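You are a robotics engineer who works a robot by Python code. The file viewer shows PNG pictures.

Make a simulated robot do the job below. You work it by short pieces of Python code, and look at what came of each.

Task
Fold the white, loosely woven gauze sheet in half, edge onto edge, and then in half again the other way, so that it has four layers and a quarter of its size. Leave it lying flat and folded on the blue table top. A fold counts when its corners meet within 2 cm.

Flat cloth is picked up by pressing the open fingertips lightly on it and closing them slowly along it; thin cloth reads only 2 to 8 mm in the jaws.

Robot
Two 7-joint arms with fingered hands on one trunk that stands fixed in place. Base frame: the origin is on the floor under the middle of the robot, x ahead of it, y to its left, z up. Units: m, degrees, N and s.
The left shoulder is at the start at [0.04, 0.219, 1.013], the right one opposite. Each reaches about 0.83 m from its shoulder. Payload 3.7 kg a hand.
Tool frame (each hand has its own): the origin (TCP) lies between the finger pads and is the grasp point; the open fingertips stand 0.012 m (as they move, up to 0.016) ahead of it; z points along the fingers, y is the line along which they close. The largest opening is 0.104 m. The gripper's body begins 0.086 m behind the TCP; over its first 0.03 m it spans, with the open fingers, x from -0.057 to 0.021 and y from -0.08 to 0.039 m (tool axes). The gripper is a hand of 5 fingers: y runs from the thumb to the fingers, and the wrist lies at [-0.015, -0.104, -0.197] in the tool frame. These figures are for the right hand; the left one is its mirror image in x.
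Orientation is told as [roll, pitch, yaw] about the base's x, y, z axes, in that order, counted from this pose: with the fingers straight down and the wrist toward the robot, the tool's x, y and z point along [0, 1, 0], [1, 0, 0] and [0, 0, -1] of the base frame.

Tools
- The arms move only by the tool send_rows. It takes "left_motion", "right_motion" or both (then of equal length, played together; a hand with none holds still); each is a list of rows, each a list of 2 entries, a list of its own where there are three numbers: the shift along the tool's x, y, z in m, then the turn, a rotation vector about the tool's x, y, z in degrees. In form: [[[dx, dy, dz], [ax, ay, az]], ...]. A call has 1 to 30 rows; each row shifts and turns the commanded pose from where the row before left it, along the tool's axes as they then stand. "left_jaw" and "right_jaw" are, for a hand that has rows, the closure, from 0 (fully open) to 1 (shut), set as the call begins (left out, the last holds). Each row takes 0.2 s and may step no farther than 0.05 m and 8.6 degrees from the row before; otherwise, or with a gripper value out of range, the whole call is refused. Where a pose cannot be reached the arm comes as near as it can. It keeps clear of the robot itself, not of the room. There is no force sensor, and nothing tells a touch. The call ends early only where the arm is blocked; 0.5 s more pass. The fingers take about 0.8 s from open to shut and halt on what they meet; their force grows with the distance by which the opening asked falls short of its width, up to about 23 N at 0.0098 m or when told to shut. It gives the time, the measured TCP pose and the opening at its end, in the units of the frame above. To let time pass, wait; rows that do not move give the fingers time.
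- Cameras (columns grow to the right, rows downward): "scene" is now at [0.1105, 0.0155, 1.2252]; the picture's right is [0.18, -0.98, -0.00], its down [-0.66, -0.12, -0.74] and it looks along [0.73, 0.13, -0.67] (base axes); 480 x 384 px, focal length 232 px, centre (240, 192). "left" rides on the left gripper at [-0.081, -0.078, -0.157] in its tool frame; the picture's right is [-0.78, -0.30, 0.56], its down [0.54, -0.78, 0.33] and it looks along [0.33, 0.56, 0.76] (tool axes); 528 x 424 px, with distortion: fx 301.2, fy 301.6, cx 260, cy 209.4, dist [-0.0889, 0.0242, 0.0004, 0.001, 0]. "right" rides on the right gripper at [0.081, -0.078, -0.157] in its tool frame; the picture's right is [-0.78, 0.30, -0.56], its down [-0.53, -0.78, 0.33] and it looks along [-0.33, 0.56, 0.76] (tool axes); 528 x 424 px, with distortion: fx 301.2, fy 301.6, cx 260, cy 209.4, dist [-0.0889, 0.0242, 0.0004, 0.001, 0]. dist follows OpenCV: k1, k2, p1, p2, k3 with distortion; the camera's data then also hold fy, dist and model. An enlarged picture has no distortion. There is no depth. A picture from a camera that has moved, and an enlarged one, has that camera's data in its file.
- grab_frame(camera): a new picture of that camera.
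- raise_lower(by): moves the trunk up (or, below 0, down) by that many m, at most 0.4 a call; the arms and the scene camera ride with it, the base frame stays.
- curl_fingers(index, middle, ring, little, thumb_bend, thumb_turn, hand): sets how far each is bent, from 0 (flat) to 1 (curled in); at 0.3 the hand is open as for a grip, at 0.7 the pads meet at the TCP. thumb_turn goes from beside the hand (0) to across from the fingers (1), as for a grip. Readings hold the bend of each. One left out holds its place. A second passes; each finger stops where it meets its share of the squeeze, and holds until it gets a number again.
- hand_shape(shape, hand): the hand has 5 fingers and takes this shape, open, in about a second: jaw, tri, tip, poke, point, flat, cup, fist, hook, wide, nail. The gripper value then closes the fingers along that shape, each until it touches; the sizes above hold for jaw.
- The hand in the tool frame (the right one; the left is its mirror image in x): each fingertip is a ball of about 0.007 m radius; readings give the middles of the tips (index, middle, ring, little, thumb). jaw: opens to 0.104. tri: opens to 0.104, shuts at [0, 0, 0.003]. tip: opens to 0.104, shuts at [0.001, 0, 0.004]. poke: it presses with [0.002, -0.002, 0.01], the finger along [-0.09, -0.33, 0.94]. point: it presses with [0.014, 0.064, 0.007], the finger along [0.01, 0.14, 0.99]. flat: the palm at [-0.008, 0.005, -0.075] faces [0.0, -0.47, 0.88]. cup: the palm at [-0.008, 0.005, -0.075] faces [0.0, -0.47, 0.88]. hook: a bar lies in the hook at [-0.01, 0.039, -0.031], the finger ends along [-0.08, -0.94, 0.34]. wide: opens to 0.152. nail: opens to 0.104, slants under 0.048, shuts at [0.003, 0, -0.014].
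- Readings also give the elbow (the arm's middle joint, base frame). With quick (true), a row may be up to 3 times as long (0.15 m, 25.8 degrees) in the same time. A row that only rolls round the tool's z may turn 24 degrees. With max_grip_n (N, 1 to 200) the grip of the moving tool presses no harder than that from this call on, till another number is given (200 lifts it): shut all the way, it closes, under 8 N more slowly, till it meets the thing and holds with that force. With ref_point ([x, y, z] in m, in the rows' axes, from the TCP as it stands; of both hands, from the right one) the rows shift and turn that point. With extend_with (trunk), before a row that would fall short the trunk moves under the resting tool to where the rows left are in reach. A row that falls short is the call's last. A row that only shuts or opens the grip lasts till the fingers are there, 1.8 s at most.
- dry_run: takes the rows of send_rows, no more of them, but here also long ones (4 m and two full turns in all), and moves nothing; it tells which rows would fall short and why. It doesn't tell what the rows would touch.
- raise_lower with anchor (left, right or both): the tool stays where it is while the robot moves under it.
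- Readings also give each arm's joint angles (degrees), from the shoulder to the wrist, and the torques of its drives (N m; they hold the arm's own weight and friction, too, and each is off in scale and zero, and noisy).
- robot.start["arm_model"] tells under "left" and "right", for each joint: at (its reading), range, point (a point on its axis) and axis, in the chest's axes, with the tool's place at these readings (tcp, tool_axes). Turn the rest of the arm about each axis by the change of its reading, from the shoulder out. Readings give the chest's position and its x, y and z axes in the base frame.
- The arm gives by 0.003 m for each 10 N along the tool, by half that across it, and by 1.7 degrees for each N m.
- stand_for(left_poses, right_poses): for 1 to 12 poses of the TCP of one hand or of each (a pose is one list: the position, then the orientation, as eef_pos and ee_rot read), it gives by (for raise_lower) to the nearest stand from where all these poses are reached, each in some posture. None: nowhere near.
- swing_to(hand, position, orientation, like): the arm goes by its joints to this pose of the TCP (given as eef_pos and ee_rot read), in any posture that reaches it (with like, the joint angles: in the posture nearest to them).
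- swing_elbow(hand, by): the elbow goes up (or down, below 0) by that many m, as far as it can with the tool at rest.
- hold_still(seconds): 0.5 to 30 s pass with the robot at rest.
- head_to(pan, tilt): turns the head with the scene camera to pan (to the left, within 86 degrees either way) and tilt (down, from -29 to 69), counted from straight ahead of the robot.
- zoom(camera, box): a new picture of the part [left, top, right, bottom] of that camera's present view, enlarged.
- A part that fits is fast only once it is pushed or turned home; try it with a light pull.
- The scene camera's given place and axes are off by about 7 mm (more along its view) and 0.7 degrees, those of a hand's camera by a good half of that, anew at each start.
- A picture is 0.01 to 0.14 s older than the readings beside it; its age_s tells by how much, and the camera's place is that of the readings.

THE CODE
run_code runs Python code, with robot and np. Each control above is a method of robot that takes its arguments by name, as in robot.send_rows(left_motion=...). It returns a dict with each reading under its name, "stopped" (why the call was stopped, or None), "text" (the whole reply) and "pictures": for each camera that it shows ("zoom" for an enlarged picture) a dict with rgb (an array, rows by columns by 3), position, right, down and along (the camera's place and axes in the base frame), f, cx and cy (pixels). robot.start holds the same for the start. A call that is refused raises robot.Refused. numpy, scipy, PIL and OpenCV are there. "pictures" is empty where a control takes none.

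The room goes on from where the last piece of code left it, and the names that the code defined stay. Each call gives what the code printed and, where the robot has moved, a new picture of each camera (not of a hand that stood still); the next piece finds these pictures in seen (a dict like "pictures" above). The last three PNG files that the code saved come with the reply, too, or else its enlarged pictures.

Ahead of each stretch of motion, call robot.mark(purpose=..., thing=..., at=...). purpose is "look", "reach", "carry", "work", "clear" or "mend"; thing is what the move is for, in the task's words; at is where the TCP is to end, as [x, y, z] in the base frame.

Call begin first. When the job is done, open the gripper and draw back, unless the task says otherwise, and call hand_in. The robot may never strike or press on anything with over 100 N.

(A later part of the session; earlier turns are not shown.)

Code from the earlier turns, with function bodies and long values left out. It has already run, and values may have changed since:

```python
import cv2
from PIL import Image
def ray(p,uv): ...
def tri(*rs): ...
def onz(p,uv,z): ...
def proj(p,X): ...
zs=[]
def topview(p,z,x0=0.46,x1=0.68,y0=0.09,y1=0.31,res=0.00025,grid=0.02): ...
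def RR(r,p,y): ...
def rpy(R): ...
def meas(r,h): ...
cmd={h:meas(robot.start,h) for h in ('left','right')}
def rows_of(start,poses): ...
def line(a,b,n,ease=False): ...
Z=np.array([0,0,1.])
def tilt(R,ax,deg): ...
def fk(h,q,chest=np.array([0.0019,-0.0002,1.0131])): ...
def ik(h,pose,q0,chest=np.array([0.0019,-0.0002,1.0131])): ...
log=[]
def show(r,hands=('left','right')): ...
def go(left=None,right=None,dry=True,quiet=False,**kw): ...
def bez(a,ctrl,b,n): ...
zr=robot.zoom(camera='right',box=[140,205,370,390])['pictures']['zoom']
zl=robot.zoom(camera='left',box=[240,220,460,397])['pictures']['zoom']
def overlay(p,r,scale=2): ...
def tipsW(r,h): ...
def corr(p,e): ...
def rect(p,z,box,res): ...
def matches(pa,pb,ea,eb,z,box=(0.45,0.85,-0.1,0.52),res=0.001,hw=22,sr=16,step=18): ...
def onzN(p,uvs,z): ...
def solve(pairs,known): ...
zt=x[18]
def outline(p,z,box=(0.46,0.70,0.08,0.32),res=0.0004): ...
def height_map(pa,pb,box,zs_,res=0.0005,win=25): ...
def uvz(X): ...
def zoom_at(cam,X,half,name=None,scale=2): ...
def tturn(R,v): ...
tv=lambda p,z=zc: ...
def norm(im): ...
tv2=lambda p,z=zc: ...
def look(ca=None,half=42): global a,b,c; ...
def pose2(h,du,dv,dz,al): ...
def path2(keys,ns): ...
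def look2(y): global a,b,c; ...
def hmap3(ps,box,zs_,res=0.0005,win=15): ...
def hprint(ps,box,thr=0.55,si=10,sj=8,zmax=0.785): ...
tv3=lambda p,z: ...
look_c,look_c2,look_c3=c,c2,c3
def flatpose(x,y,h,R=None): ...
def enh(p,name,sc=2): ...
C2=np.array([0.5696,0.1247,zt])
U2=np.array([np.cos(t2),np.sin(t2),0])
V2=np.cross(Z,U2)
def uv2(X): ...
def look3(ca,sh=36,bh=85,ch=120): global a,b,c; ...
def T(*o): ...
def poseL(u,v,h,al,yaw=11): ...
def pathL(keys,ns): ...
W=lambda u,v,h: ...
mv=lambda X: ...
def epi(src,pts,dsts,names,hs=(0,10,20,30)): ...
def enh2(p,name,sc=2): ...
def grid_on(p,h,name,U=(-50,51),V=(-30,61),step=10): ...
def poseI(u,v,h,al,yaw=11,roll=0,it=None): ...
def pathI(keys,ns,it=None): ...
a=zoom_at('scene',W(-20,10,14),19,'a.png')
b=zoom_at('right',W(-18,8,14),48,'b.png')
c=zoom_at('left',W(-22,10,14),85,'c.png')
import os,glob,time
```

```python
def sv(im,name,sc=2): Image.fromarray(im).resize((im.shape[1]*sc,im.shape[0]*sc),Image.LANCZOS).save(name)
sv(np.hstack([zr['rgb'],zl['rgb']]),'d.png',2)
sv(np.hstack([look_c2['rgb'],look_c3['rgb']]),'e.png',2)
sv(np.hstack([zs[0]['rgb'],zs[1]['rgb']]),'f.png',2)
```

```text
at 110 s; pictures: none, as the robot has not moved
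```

View /workdir/runs/start0/d.png

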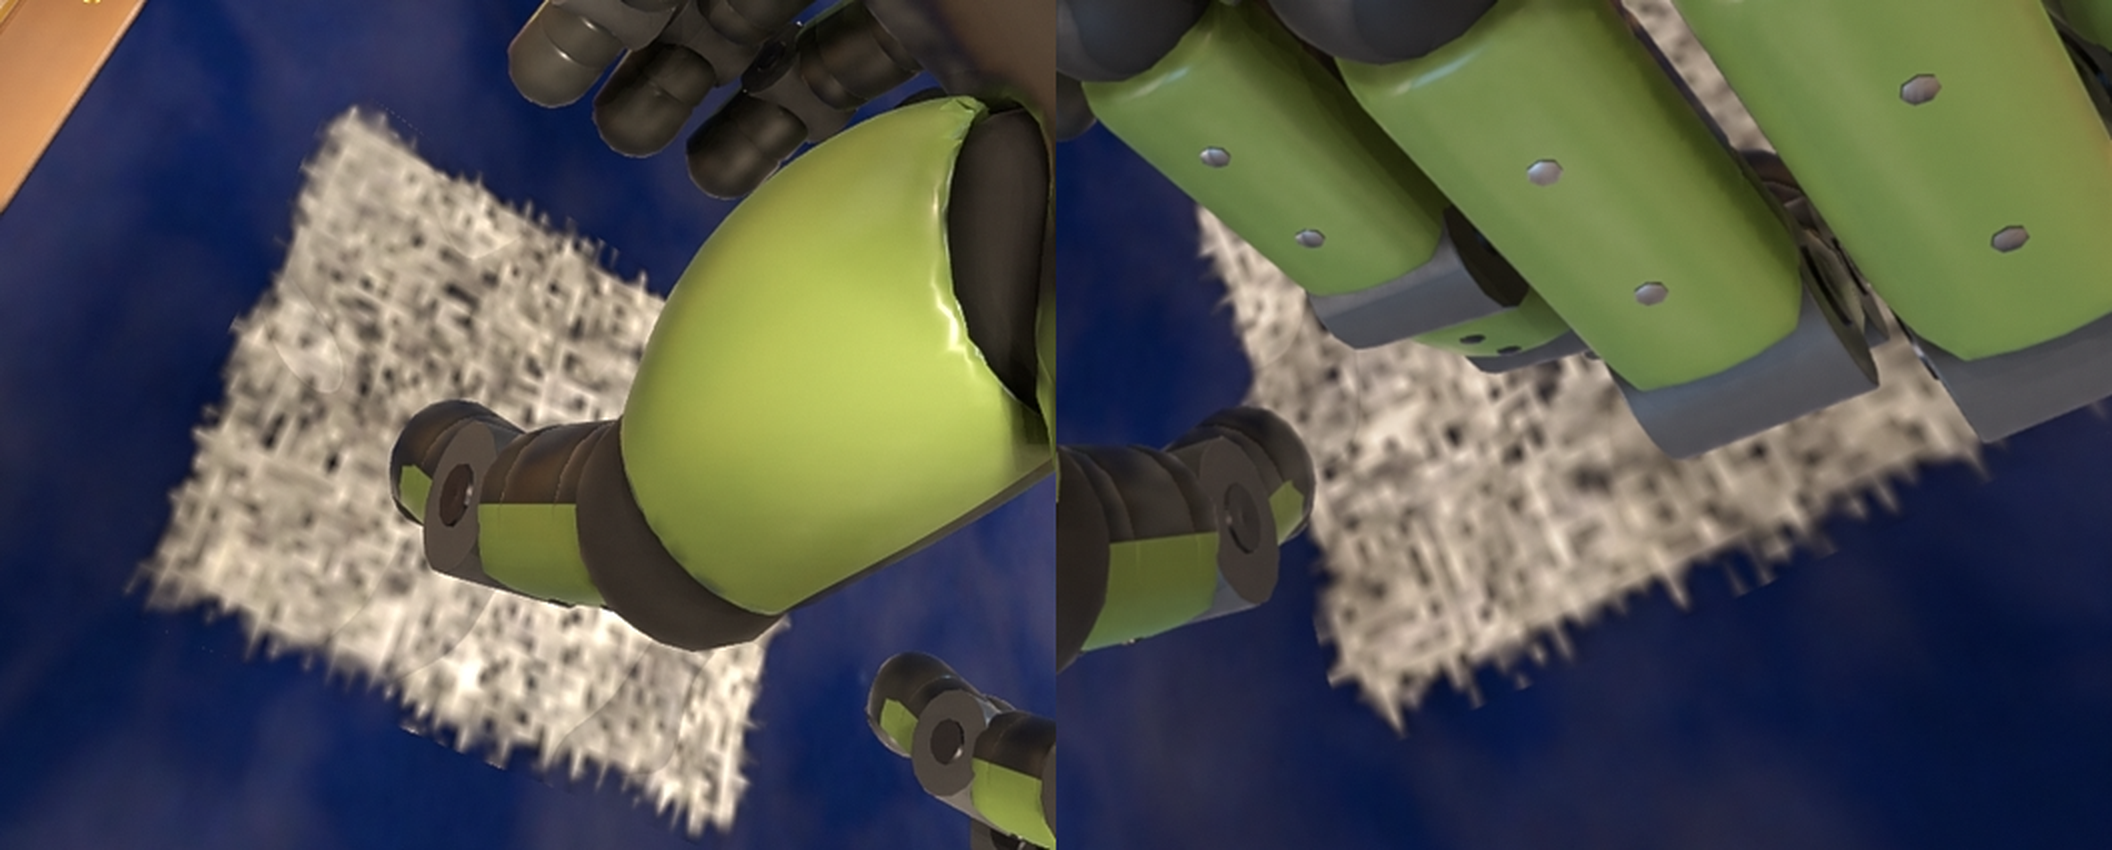

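View /workdir/runs/start0/e.png

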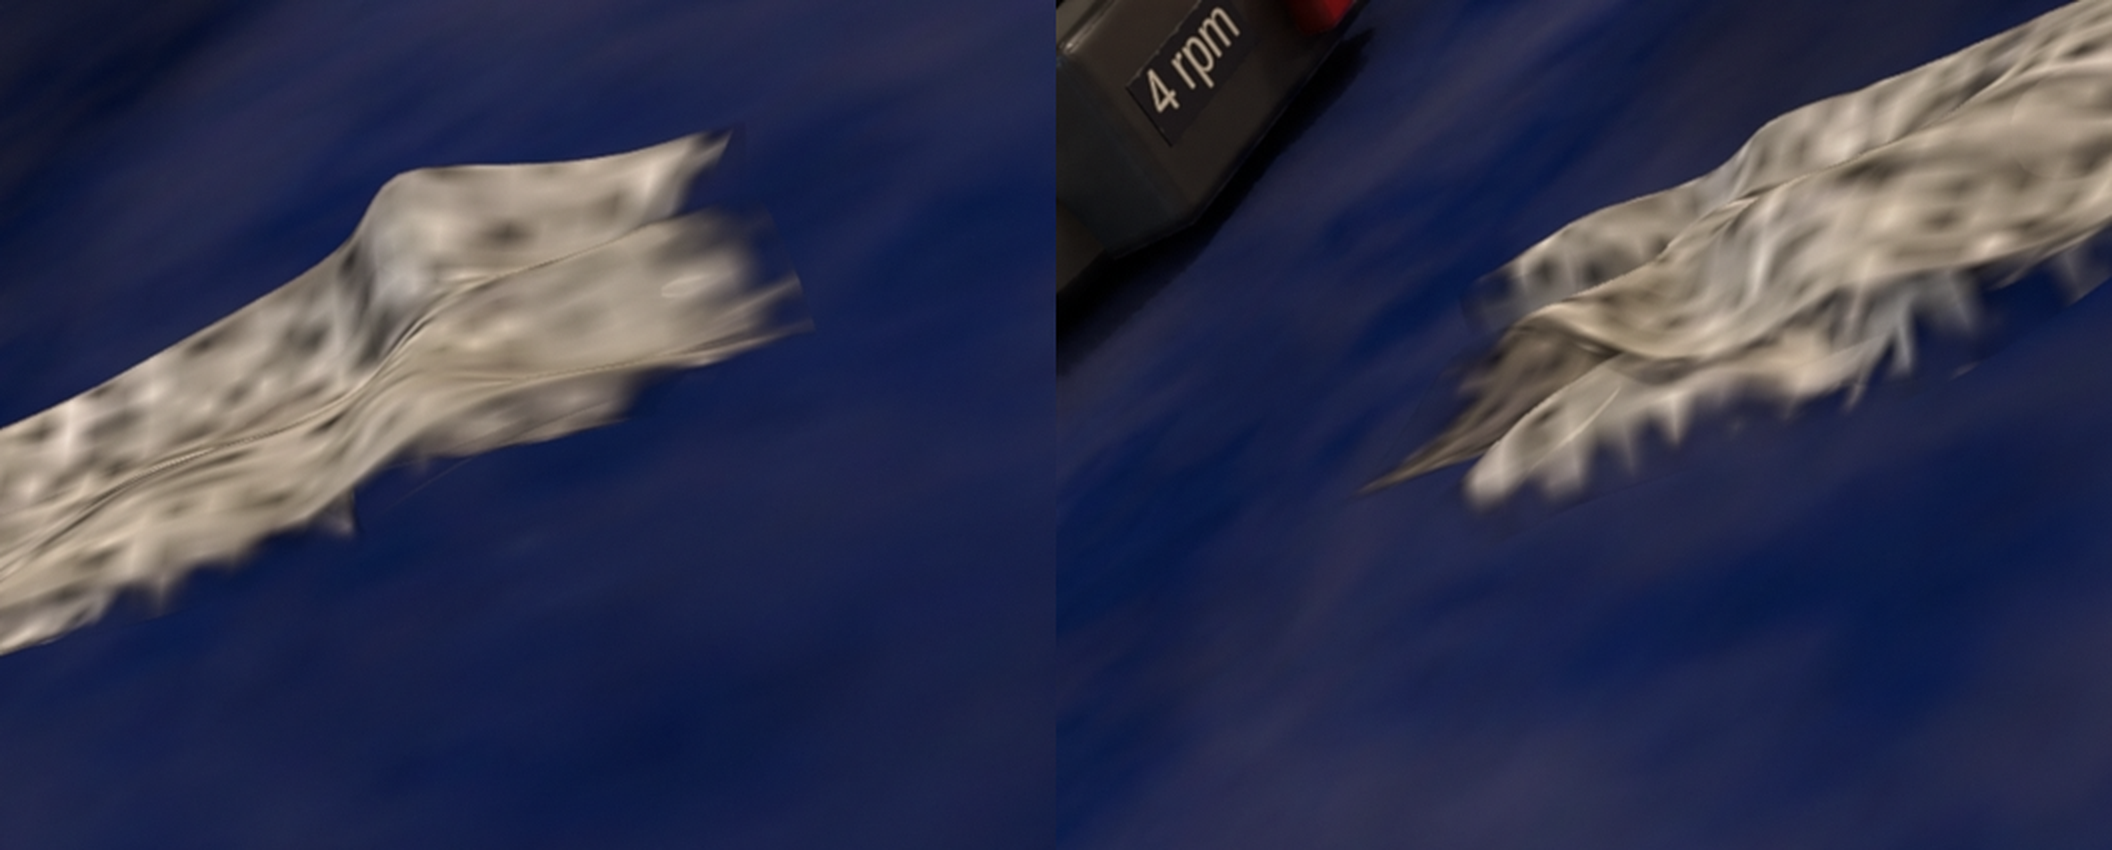

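View /workdir/runs/start0/f.png

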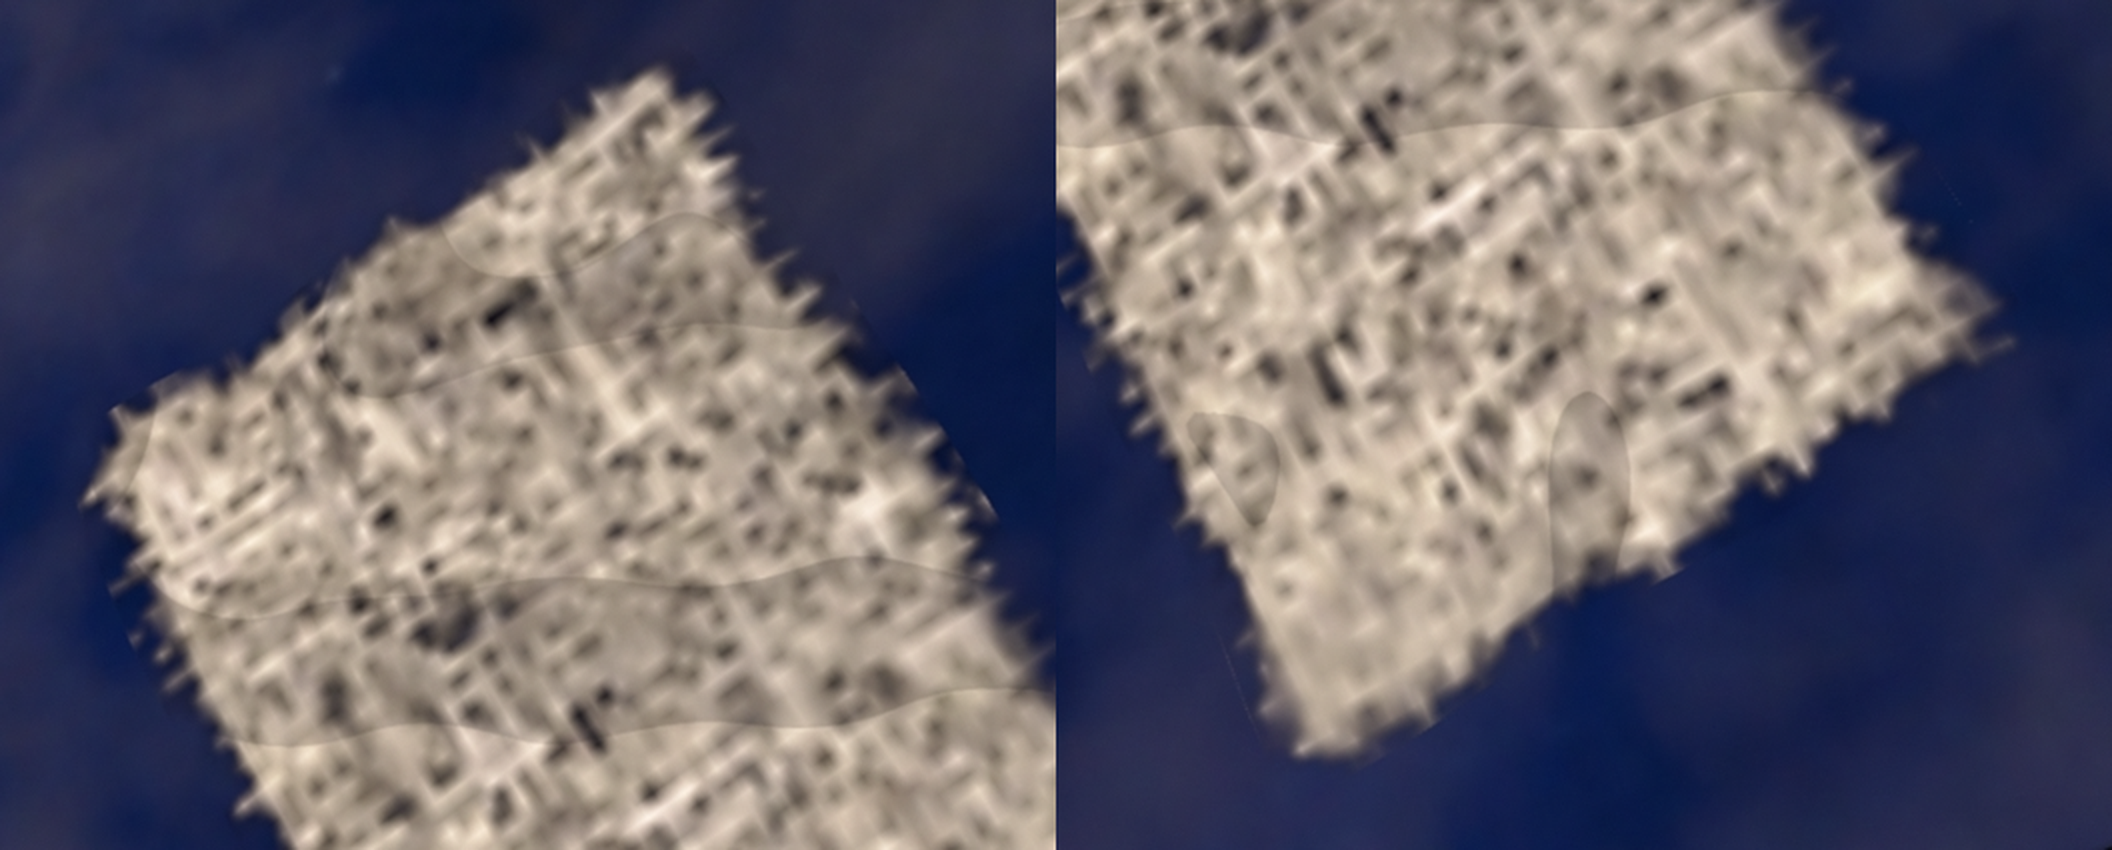

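```python
z1=zs[1];z0=zs[0];zz=zt+0.003
f1=lambda u,v:onz(z1,np.array((u-1056,v))/2,zz).ravel()
f0=lambda u,v:onz(z0,np.array((u,v))/2,zz).ravel()
NL=f1(2005,325);NT=f1(1305,760);FL=f0(662,65);FTp=f0(85,470)
print(NL,NT,FL,FTp)
es=(FL+FTp-NL-NT);es/=np.linalg.norm(es);et=np.cross([0,0,1],es);O=NL
mat=lambda X:np.round([(X-O)@es*1000,(X-O)@et*1000],1)
for n,X in [('NT',NT),('FL',FL),('FT',FTp),('spot',f1(1653,293)),('dashA',f1(1683,402)),('dashB',f1(1728,380)),('spot2',f1(1518,263)),('dash2',f1(1327,375)),('far dash',f0(510,305))]: print(n,mat(X))
res=0.000167
ss=np.arange(0.150,-0.01,-res);ts=np.arange(0.11,-0.01,-res)
Tt,Ss=np.meshgrid(ts,ss);P=O+Ss[...,None]*es+Tt[...,None]*et
ims=[]
for z in (z0,z1):
    uv=proj(z,P.reshape(-1,3)).astype(np.float32).reshape(P.shape[:2]+(2,));ims.append(cv2.remap(np.ascontiguousarray(z['rgb']),uv[...,0]-.5,uv[...,1]-.5,cv2.INTER_CUBIC))
m=(Ss<0.06)|(ims[0].sum(2)==0);MAT=np.where((m&(ims[1].sum(2)>0))[...,None],ims[1],ims[0]).copy();im=MAT.copy()
for s in range(0,150,10): cv2.putText(im,str(s),(2,int((0.15-s/1000)/res)+4),0,0.45,(255,255,0),1)
for t in range(0,110,10): cv2.putText(im,str(t),(int((0.11-t/1000)/res)-8,im.shape[0]-8),0,0.45,(255,255,0),1)
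Image.fromarray(im).save('mat.png')
```

```text
[0.5077 0.1442 0.7536] [0.5001 0.2467 0.7536] [0.6453 0.1552 0.7536] [0.6411 0.2573 0.7536]
NT [  0.3 102.9]
FL [138.    0.4]
FT [141.7 102.5]
spot [25.9 34.2]
dashA [12.6 37.9]
dashB [11.9 31.7]
spot2 [38.7 47.3]
dash2 [40.3 76.9]
far dash [121.8  35.6]
at 110 s; pictures: mat.png
```

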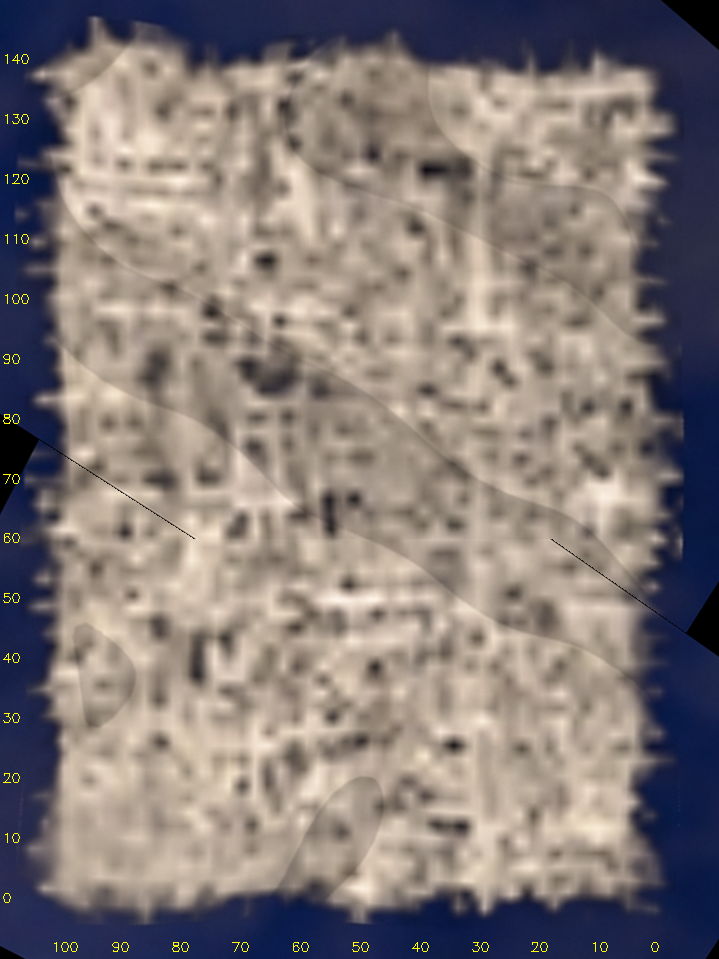

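```python
IT3=np.array([-0.0063,0.0155,0.0044])
p1=poseI(19,5,19,35,it=IT3)
ps=bez(cmd['left'],[cmd['left'][0]+np.array([0.003,0,0.02])],p1,6)
th=np.array(log[-1]['left_fingertips'])
for p,R in ps: print(uv2(p+th[[0,4]]@R.T).tolist())
robot.mark(purpose="mend",thing="gauze sheet",at=list(map(float,ps[-1][0])))
r=go(ps,quiet=True)
r=robot.curl_fingers(index=0.63,middle=0.63,ring=0.63,little=0.63,thumb_bend=0.2,thumb_turn=0.1,hand='left');log.append(r);show(r,['left'])
print(uv2(tipsW(r,'left')))
a=zoom_at('scene',W(-20,10,14),20,'a.png');b=zoom_at('right',W(-18,8,14),50,'b.png');c=zoom_at('left',W(-20,10,14),72,'c.png')
```

```text
[[16.7, 18.7, 15.2], [1.0, 15.5, 15.8]]
[[16.5, 17.6, 20.8], [0.9, 14.4, 23.0]]
[[15.2, 15.5, 25.6], [-0.0, 12.3, 29.6]]
[[12.8, 12.5, 28.9], [-1.9, 9.3, 34.6]]
[[9.7, 9.0, 30.4], [-4.3, 5.8, 37.6]]
[[6.9, 6.0, 30.8], [-6.5, 2.8, 39.1]]
t 113.3 stopped None
left pos [0.5782 0.1383 0.7833] err mm [2.1 0.8 1.2] rot [0.0, 34.7, 11.2] w 0.0424 bend [0.71, 0.7, 0.7, 0.7, 0.4, 0.93]
   tips tool [[-0.0046, 0.0053, 0.0019], [0.0113, 0.0086, 0.0029], [0.0276, 0.0055, 0.0003], [-0.0114, -0.051, 0.0036]] tip z [0.7787 0.776  0.7799 0.7896 0.8094]
   q [84.3, 19.2, -78.8, 54.0, 78.5, -92.7, 44.9] tau [15.83, -0.48, 2.85, 1.61, -0.18, -0.05, -0.05]
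[[ 14.3   7.1  28.1]
 [ 16.4  23.   25.4]
 [ 15.3  39.3  29.3]
 [ 23.3  55.   39. ]
 [-32.9   0.2  58.8]]
at 113 s; pictures: scene, left, a.png, b.png, c.png
```

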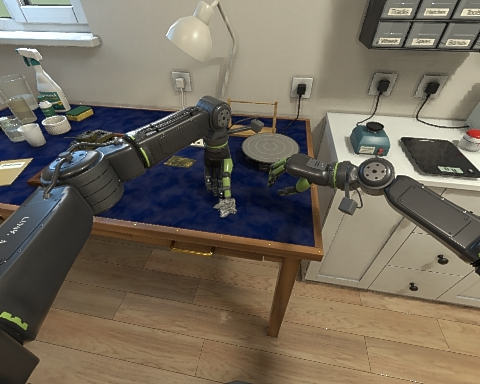

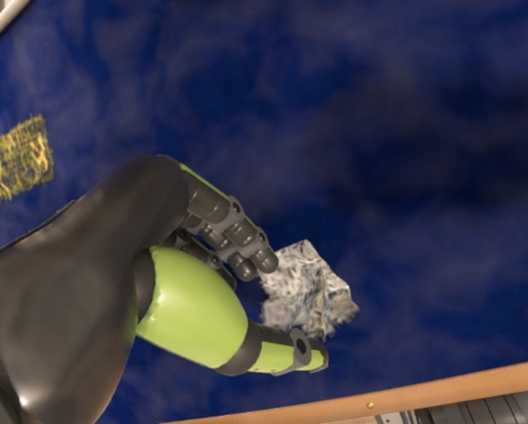

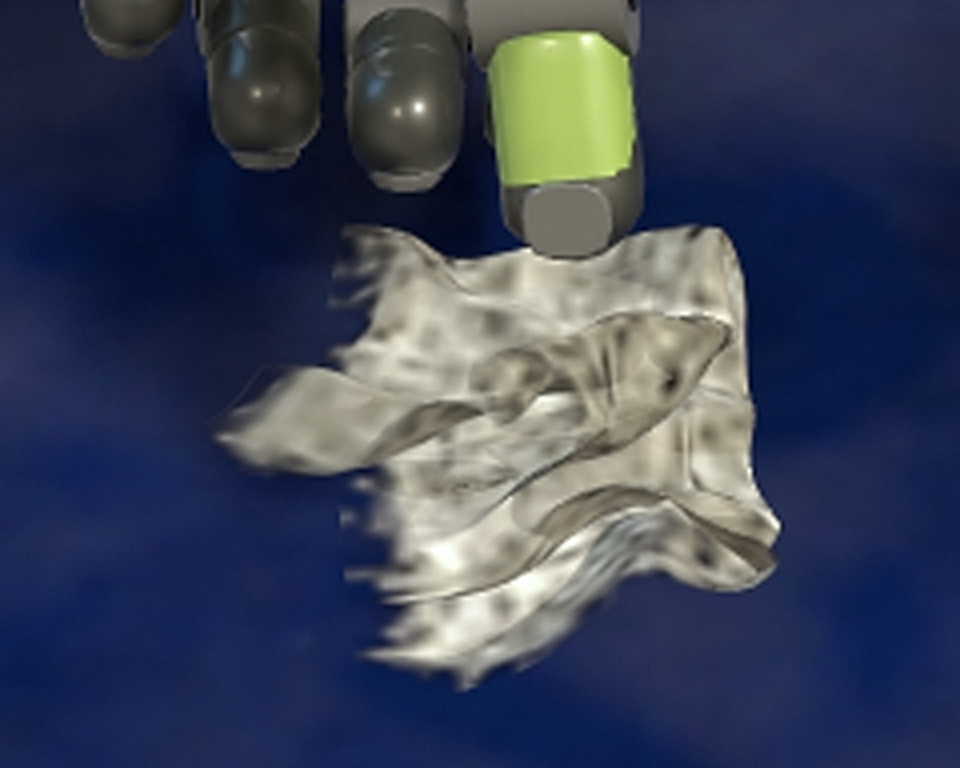

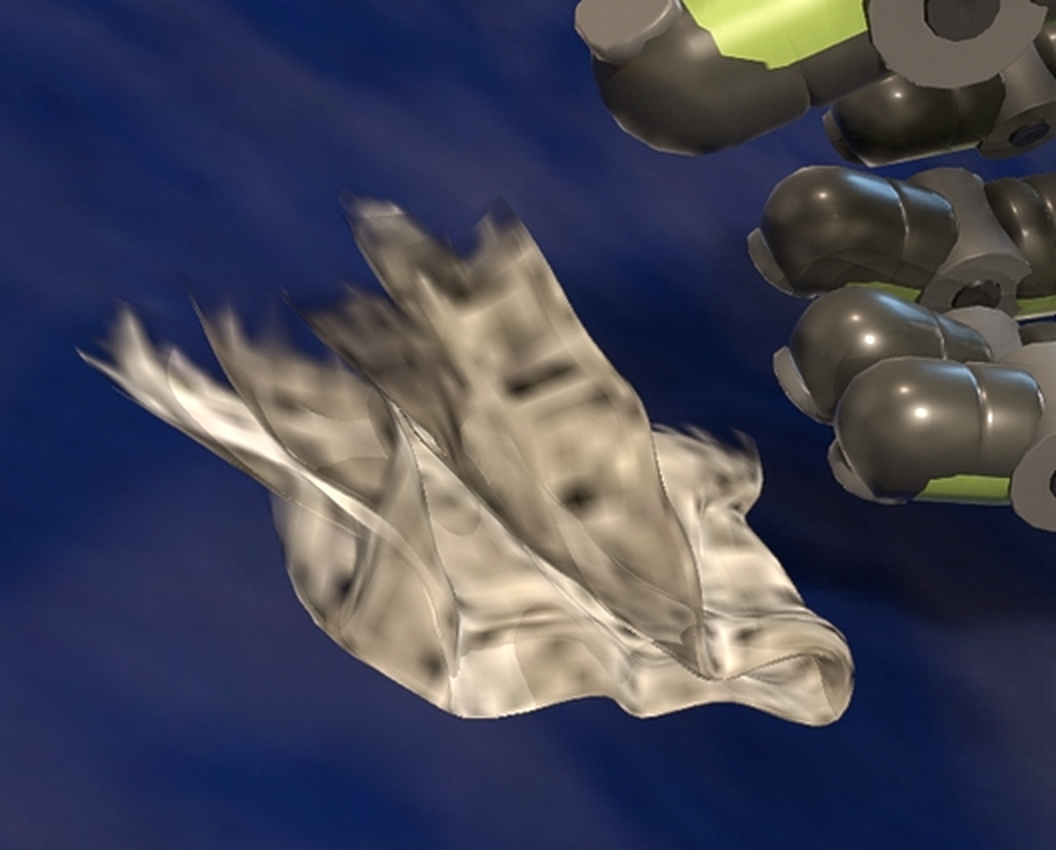

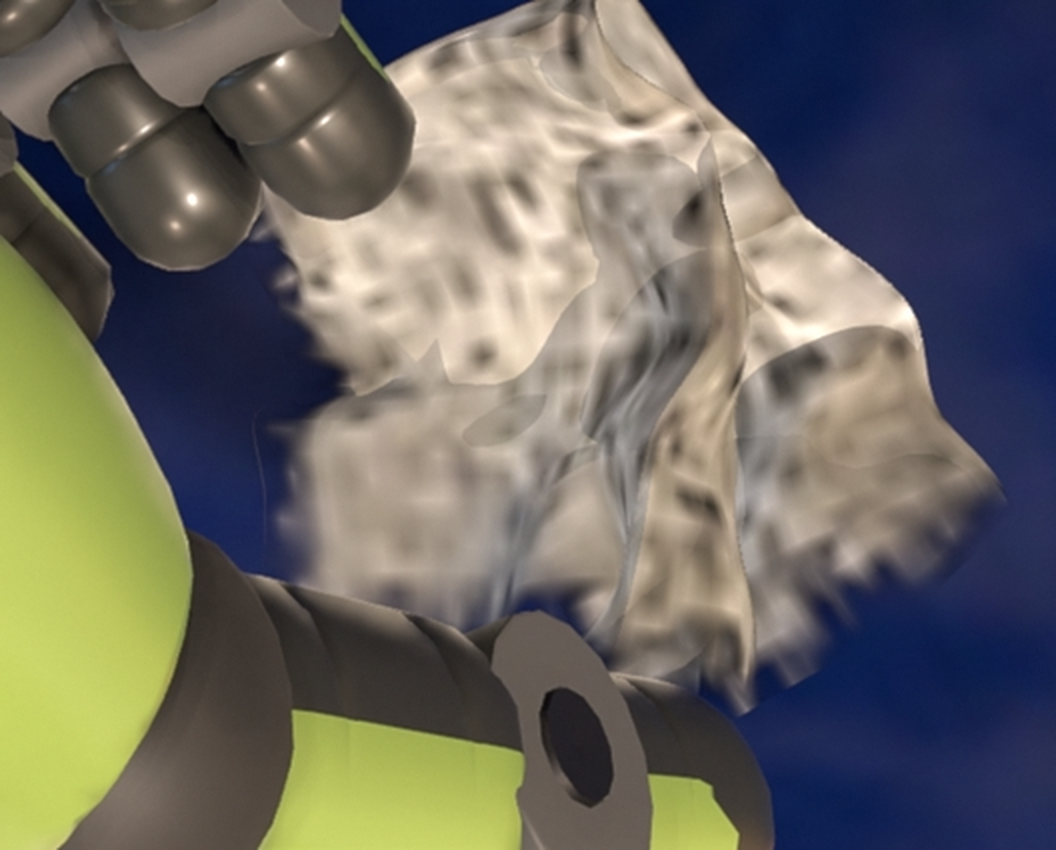

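```python
g=robot.grab_frame(camera='left');print({k:v for k,v in g.items() if k in('time_s','left_bend','left_fingertips','text')})
def topUV(p,h,U=(25,-70),V=(55,-35),res=0.12,grid=True):
    us=np.arange(U[0],U[1],-res);vs=np.arange(V[0],V[1],-res);Vv,Uu=np.meshgrid(vs,us)
    P=C2+(Uu[...,None]*U2+Vv[...,None]*V2+h*Z)*0.001
    uv=proj(p,P.reshape(-1,3)).astype(np.float32).reshape(P.shape[:2]+(2,));im=cv2.remap(np.ascontiguousarray(p['rgb']),uv[...,0]-.5,uv[...,1]-.5,cv2.INTER_CUBIC)
    if grid:
        for u in range(int(np.ceil(U[1]/10)*10),int(U[0]),10):
            y=int((U[0]-u)/res);cv2.putText(im,str(u),(2,y+4),0,0.45,(255,255,0),1)
            for v in range(int(np.ceil(V[1]/10)*10),int(V[0]),10): cv2.circle(im,(int((V[0]-v)/res),y),2,(255,0,0),-1)
        for v in range(int(np.ceil(V[1]/10)*10),int(V[0]),10): cv2.putText(im,str(v),(int((V[0]-v)/res)-8,14),0,0.45,(255,255,0),1)
    return im
c=zoom_at('left',W(-14,8,8),80)
t=topUV(c,6,res=0.167)
m=cv2.imread('mat.png')[...,::-1][-t.shape[0]:]
sv(np.hstack([t,m]),'top.png',1)
Image.open('top.png').resize((int((t.shape[1]+m.shape[1])*1.5),int(t.shape[0]*1.5)),Image.LANCZOS).save('top.png')
```

```text
{'text': 'taken'}
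at 113 s; pictures: top.png
```

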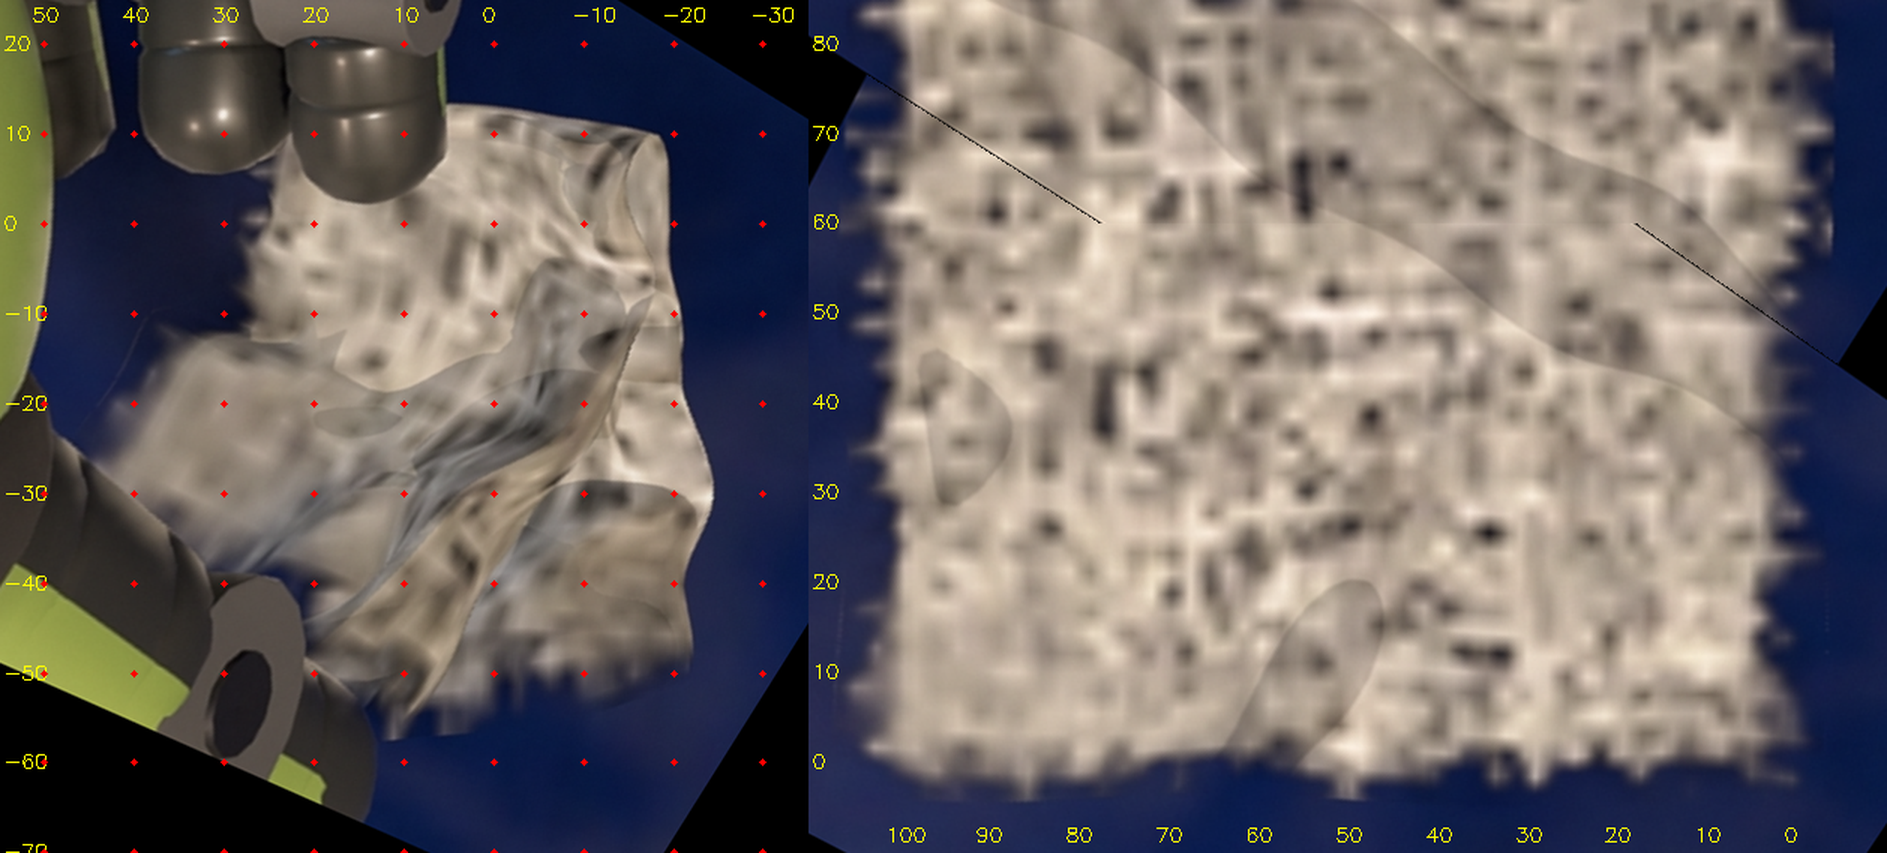

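```python
MT=np.array([-0.011,0.051,0.004])   # right middle tip at jaw ~0.15
def poseM(u,v,h,yaw,al=4,roll=0,mt=None):
    R=RR(roll,al,yaw);return (W(u,v,h)-R@(MT if mt is None else mt),R)
def pathM(keys,ns,mt=None):
    out=[]
    for k0,k1,n in zip(keys[:-1],keys[1:],ns):
        for i in range(1,n+1): out.append(poseM(*(np.array(k0,float)+(np.array(k1,float)-np.array(k0,float))*i/n),mt=mt))
    return out
hov=poseM(-30,-5,62,52)
pr=bez(cmd['right'],[cmd['right'][0]+np.array([-0.03,0.02,0.03])],hov,8)
rk=pathM([(-30,-5,62,52),(-18,12,42,52),(-18,12,15,52),(-25,1,14,65),(-29,-11,13,78),(-30,-22,12,88)],[2,3,3,3,3])
pl=line(cmd['left'],poseI(7,-7,6,35,it=IT3),8);pl+= [pl[-1]]*len(rk)
print(robot.dry_run(left_motion=rows_of(cmd['left'],pl),right_motion=rows_of(cmd['right'],pr+rk))['text'])
print(robot.dry_run(right_motion=rows_of(cmd['right'],pr+rk))['text'])
for p,R in [hov,rk[4],rk[-1]]: print(uv2(p+R@np.array([0.081,-0.078,-0.157])),uv2(p+R@np.array([-0.015,-0.104,-0.197])),uv2(p+R@np.array([0,-0.052,0.002])))
p,R=pl[-1];print('left cam',uv2(p+R@np.array([-0.081,-0.078,-0.157])),'wrist',uv2(p+R@np.array([0.015,-0.104,-0.197])))
```

```text
every row is in reach
left fingertips at the last pose, as now bent (base frame): [[0.571, 0.119, 0.766], [0.57, 0.135, 0.763], [0.566, 0.151, 0.767], [0.571, 0.168, 0.776], [0.525, 0.104, 0.798]]
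right fingertips at the last pose, as now bent (base frame): [[0.527, 0.062, 0.763], [0.544, 0.061, 0.763], [0.561, 0.061, 0.767], [0.575, 0.063, 0.779], [0.531, 0.03, 0.766]]
every row is in reach
right fingertips at the last pose, as now bent (base frame): [[0.527, 0.062, 0.763], [0.544, 0.061, 0.763], [0.561, 0.061, 0.767], [0.575, 0.063, 0.779], [0.531, 0.03, 0.766]]
[[-179.   -12.6  231.6]] [[-133.5 -100.3  273.3]] [[-114.7  -64.    71.2]]
[[-167.     4.4  184.6]] [[-121.5  -83.3  226.3]] [[-102.7  -47.    24.2]]
[[-146.1 -115.7  181.6]] [[ -57.7 -159.9  223.3]] [[ -63.8 -119.5   21.2]]
left cam [[ 23.  -81.7 191.8]] wrist [[ 24.6  14.3 239.5]]
at 113 s; pictures: scene
```

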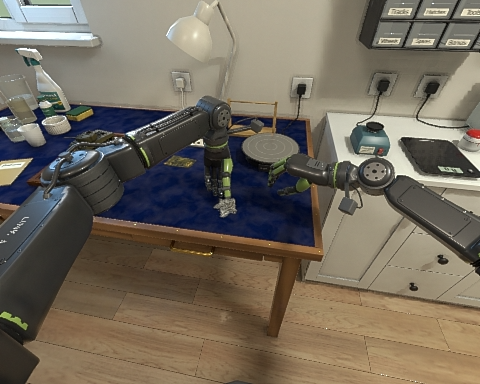

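```python
ps=line(cmd['left'],poseI(9,-5,13,35,it=IT3),5)
robot.mark(purpose="reach",thing="gauze sheet",at=list(map(float,poseI(5,-7,6,35,it=IT3)[0])))
r=go(ps,max_grip_n=200)
print(uv2(tipsW(r,'left')))
a=zoom_at('scene',W(-15,5,14),30,'a.png');b=zoom_at('right',W(-8,5,14),70,'b.png');c=zoom_at('left',W(-15,5,10),90,'c.png')
```

```text
t 114.8 stopped None
left pos [0.5684 0.1249 0.7773] err mm [ 0.2 -0.9  1.2] rot [0.0, 34.7, 11.2] w 0.0895 bend [0.63, 0.63, 0.63, 0.63, 0.27, 0.51]
   tips tool [[-0.0058, 0.0162, 0.0042], [0.0113, 0.0153, 0.0037], [0.0272, 0.0162, 0.0001], [-0.0679, -0.064, -0.0215]] tip z [0.7646 0.7655 0.768  0.7763 0.8314]
   q [84.6, 19.6, -81.1, 57.3, 80.2, -91.7, 48.2] tau [15.82, -1.14, 3.01, 1.06, -0.15, -0.03, -0.05]
[[  9.8  -5.3  14. ]
 [  9.3  11.8  14.9]
 [ 12.   27.7  17.4]
 [ 20.4  43.6  25.7]
 [-41.3 -67.6  80.8]]
at 115 s; pictures: scene, left, a.png, b.png, c.png
```

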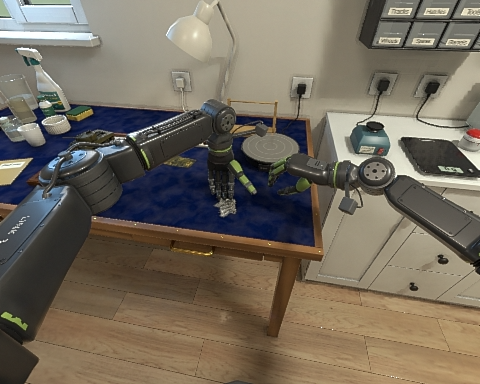

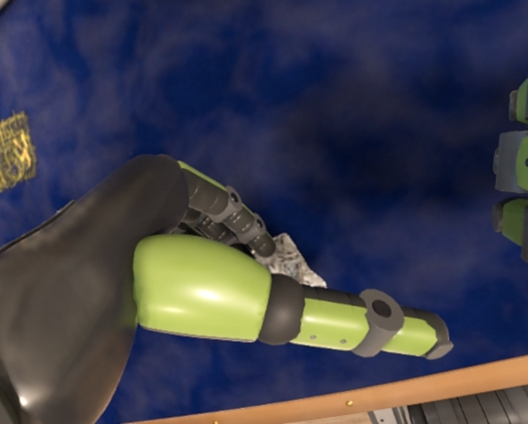

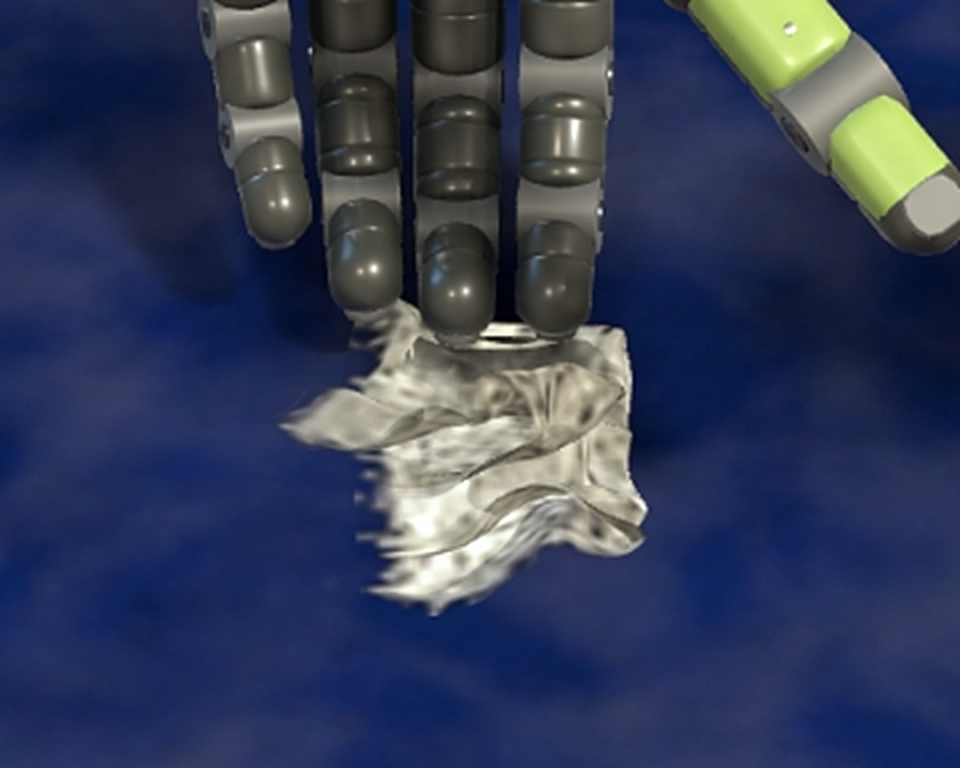

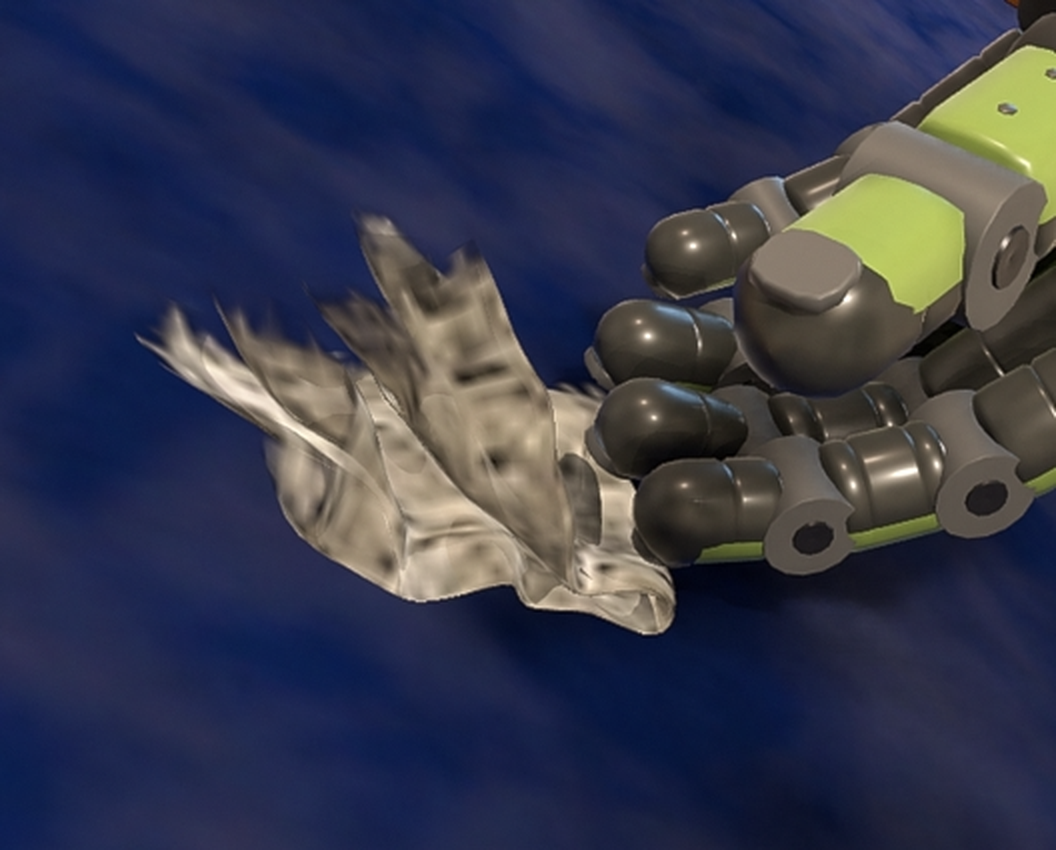

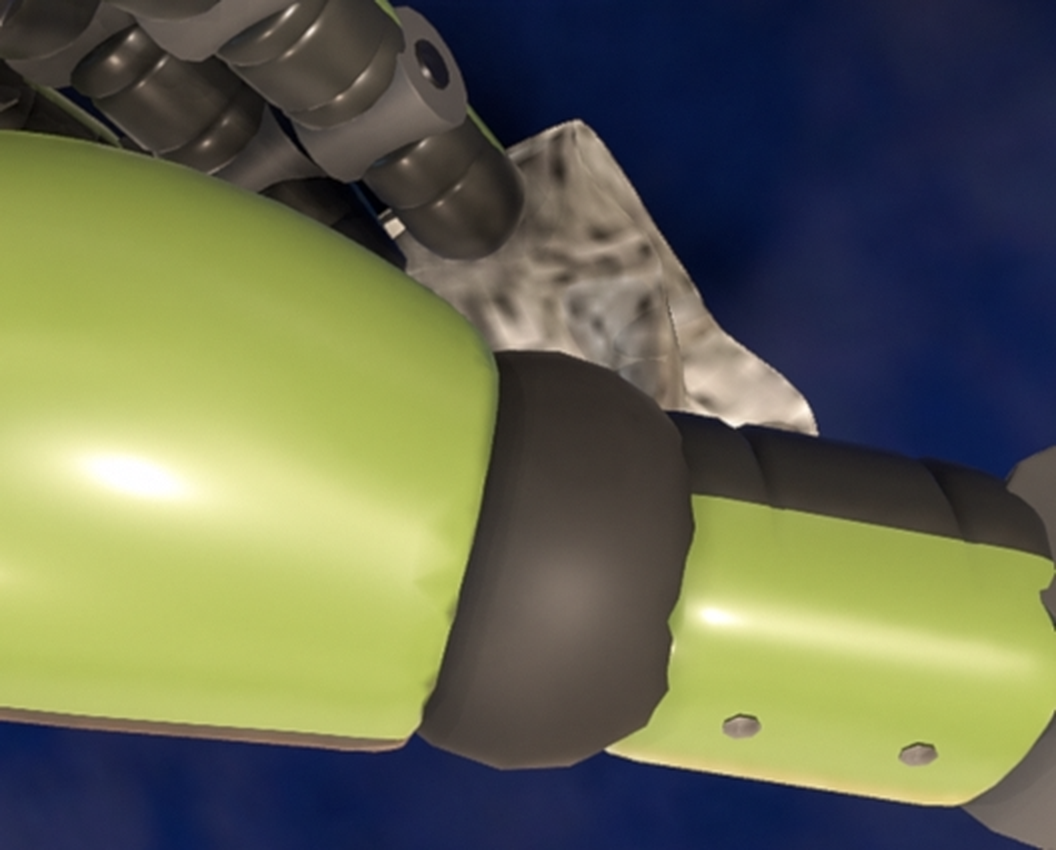

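```python
print('fold crease end',T((a,(622,330)),(b,(673,600)),(c,(578,121))))
print('far A',T((a,(433,614)),(b,(135,335))))
print('far crease bend',T((a,(647,512)),(b,(415,601)),(c,(815,420))))
print('kink',T((a,(622,398)),(b,(575,585)),(c,(668,285))))
print('wall tip',T((a,(470,378)),(b,(475,243))))
t=topUV(c,7,U=(25,-40),V=(30,-35),res=0.1);sv(t,'top.png',1)
```

```text
fold crease end (array([  9.8, -17.8,   6.6]), array([0.7, 1.2, 1.5]))
far A (array([-56.9,  14.5,   5.2]), array([0.3, 0.3]))
far crease bend (array([-31.3, -22.5,   3.8]), array([1.8, 2.9, 1.6]))
kink (array([ -9. , -18.3,   8.3]), array([1.1, 2.1, 1.3]))
wall tip (array([-30.9,   7.5,  35.9]), array([0.9, 0.9]))
at 115 s; pictures: top.png
```

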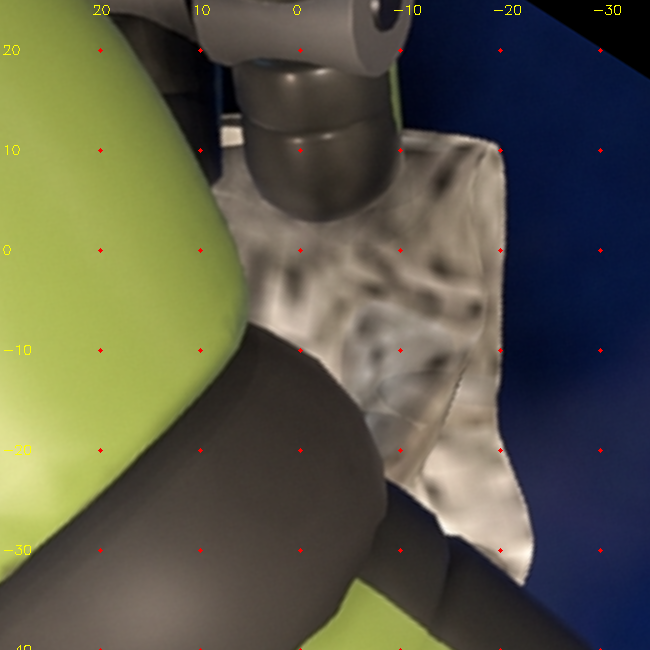

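```python
ps=pathI([(9,-5,13,35),(7,-5.5,15,34),(4.5,-6,13,32),(4.5,-6,6,30)],[2,2,4],it=IT3)
robot.mark(purpose="work",thing="gauze sheet",at=list(map(float,ps[-1][0])))
r=go(ps)
print(uv2(tipsW(r,'left')))
a=zoom_at('scene',W(-18,8,14),22,'a.png');b=zoom_at('right',W(-14,5,14),58,'b.png');c=zoom_at('left',W(-18,8,10),80,'c.png')
```

```text
t 116.9 stopped None
left pos [0.5642 0.1246 0.77  ] err mm [1.3 0.9 1.8] rot [-0.4, 29.9, 11.0] w 0.1224 bend [0.63, 0.63, 0.63, 0.62, 0.23, 0.11]
   tips tool [[-0.0058, 0.0162, 0.0042], [0.0113, 0.0153, 0.0037], [0.0272, 0.0162, 0.0001], [-0.1051, -0.0443, -0.0714]] tip z [0.7583 0.7591 0.7617 0.771  0.8546]
   q [83.6, 23.2, -81.5, 66.6, 76.6, -88.6, 53.8] tau [14.58, -2.85, 3.29, 1.59, 0.04, 0.07, -0.01]
[[   6.7   -4.9    7.7]
 [   6.1   12.2    8.5]
 [   8.6   28.1   11.1]
 [  17.3   41.8   20.4]
 [  -7.8 -103.7  104. ]]
at 117 s; pictures: scene, left, a.png, b.png, c.png
```

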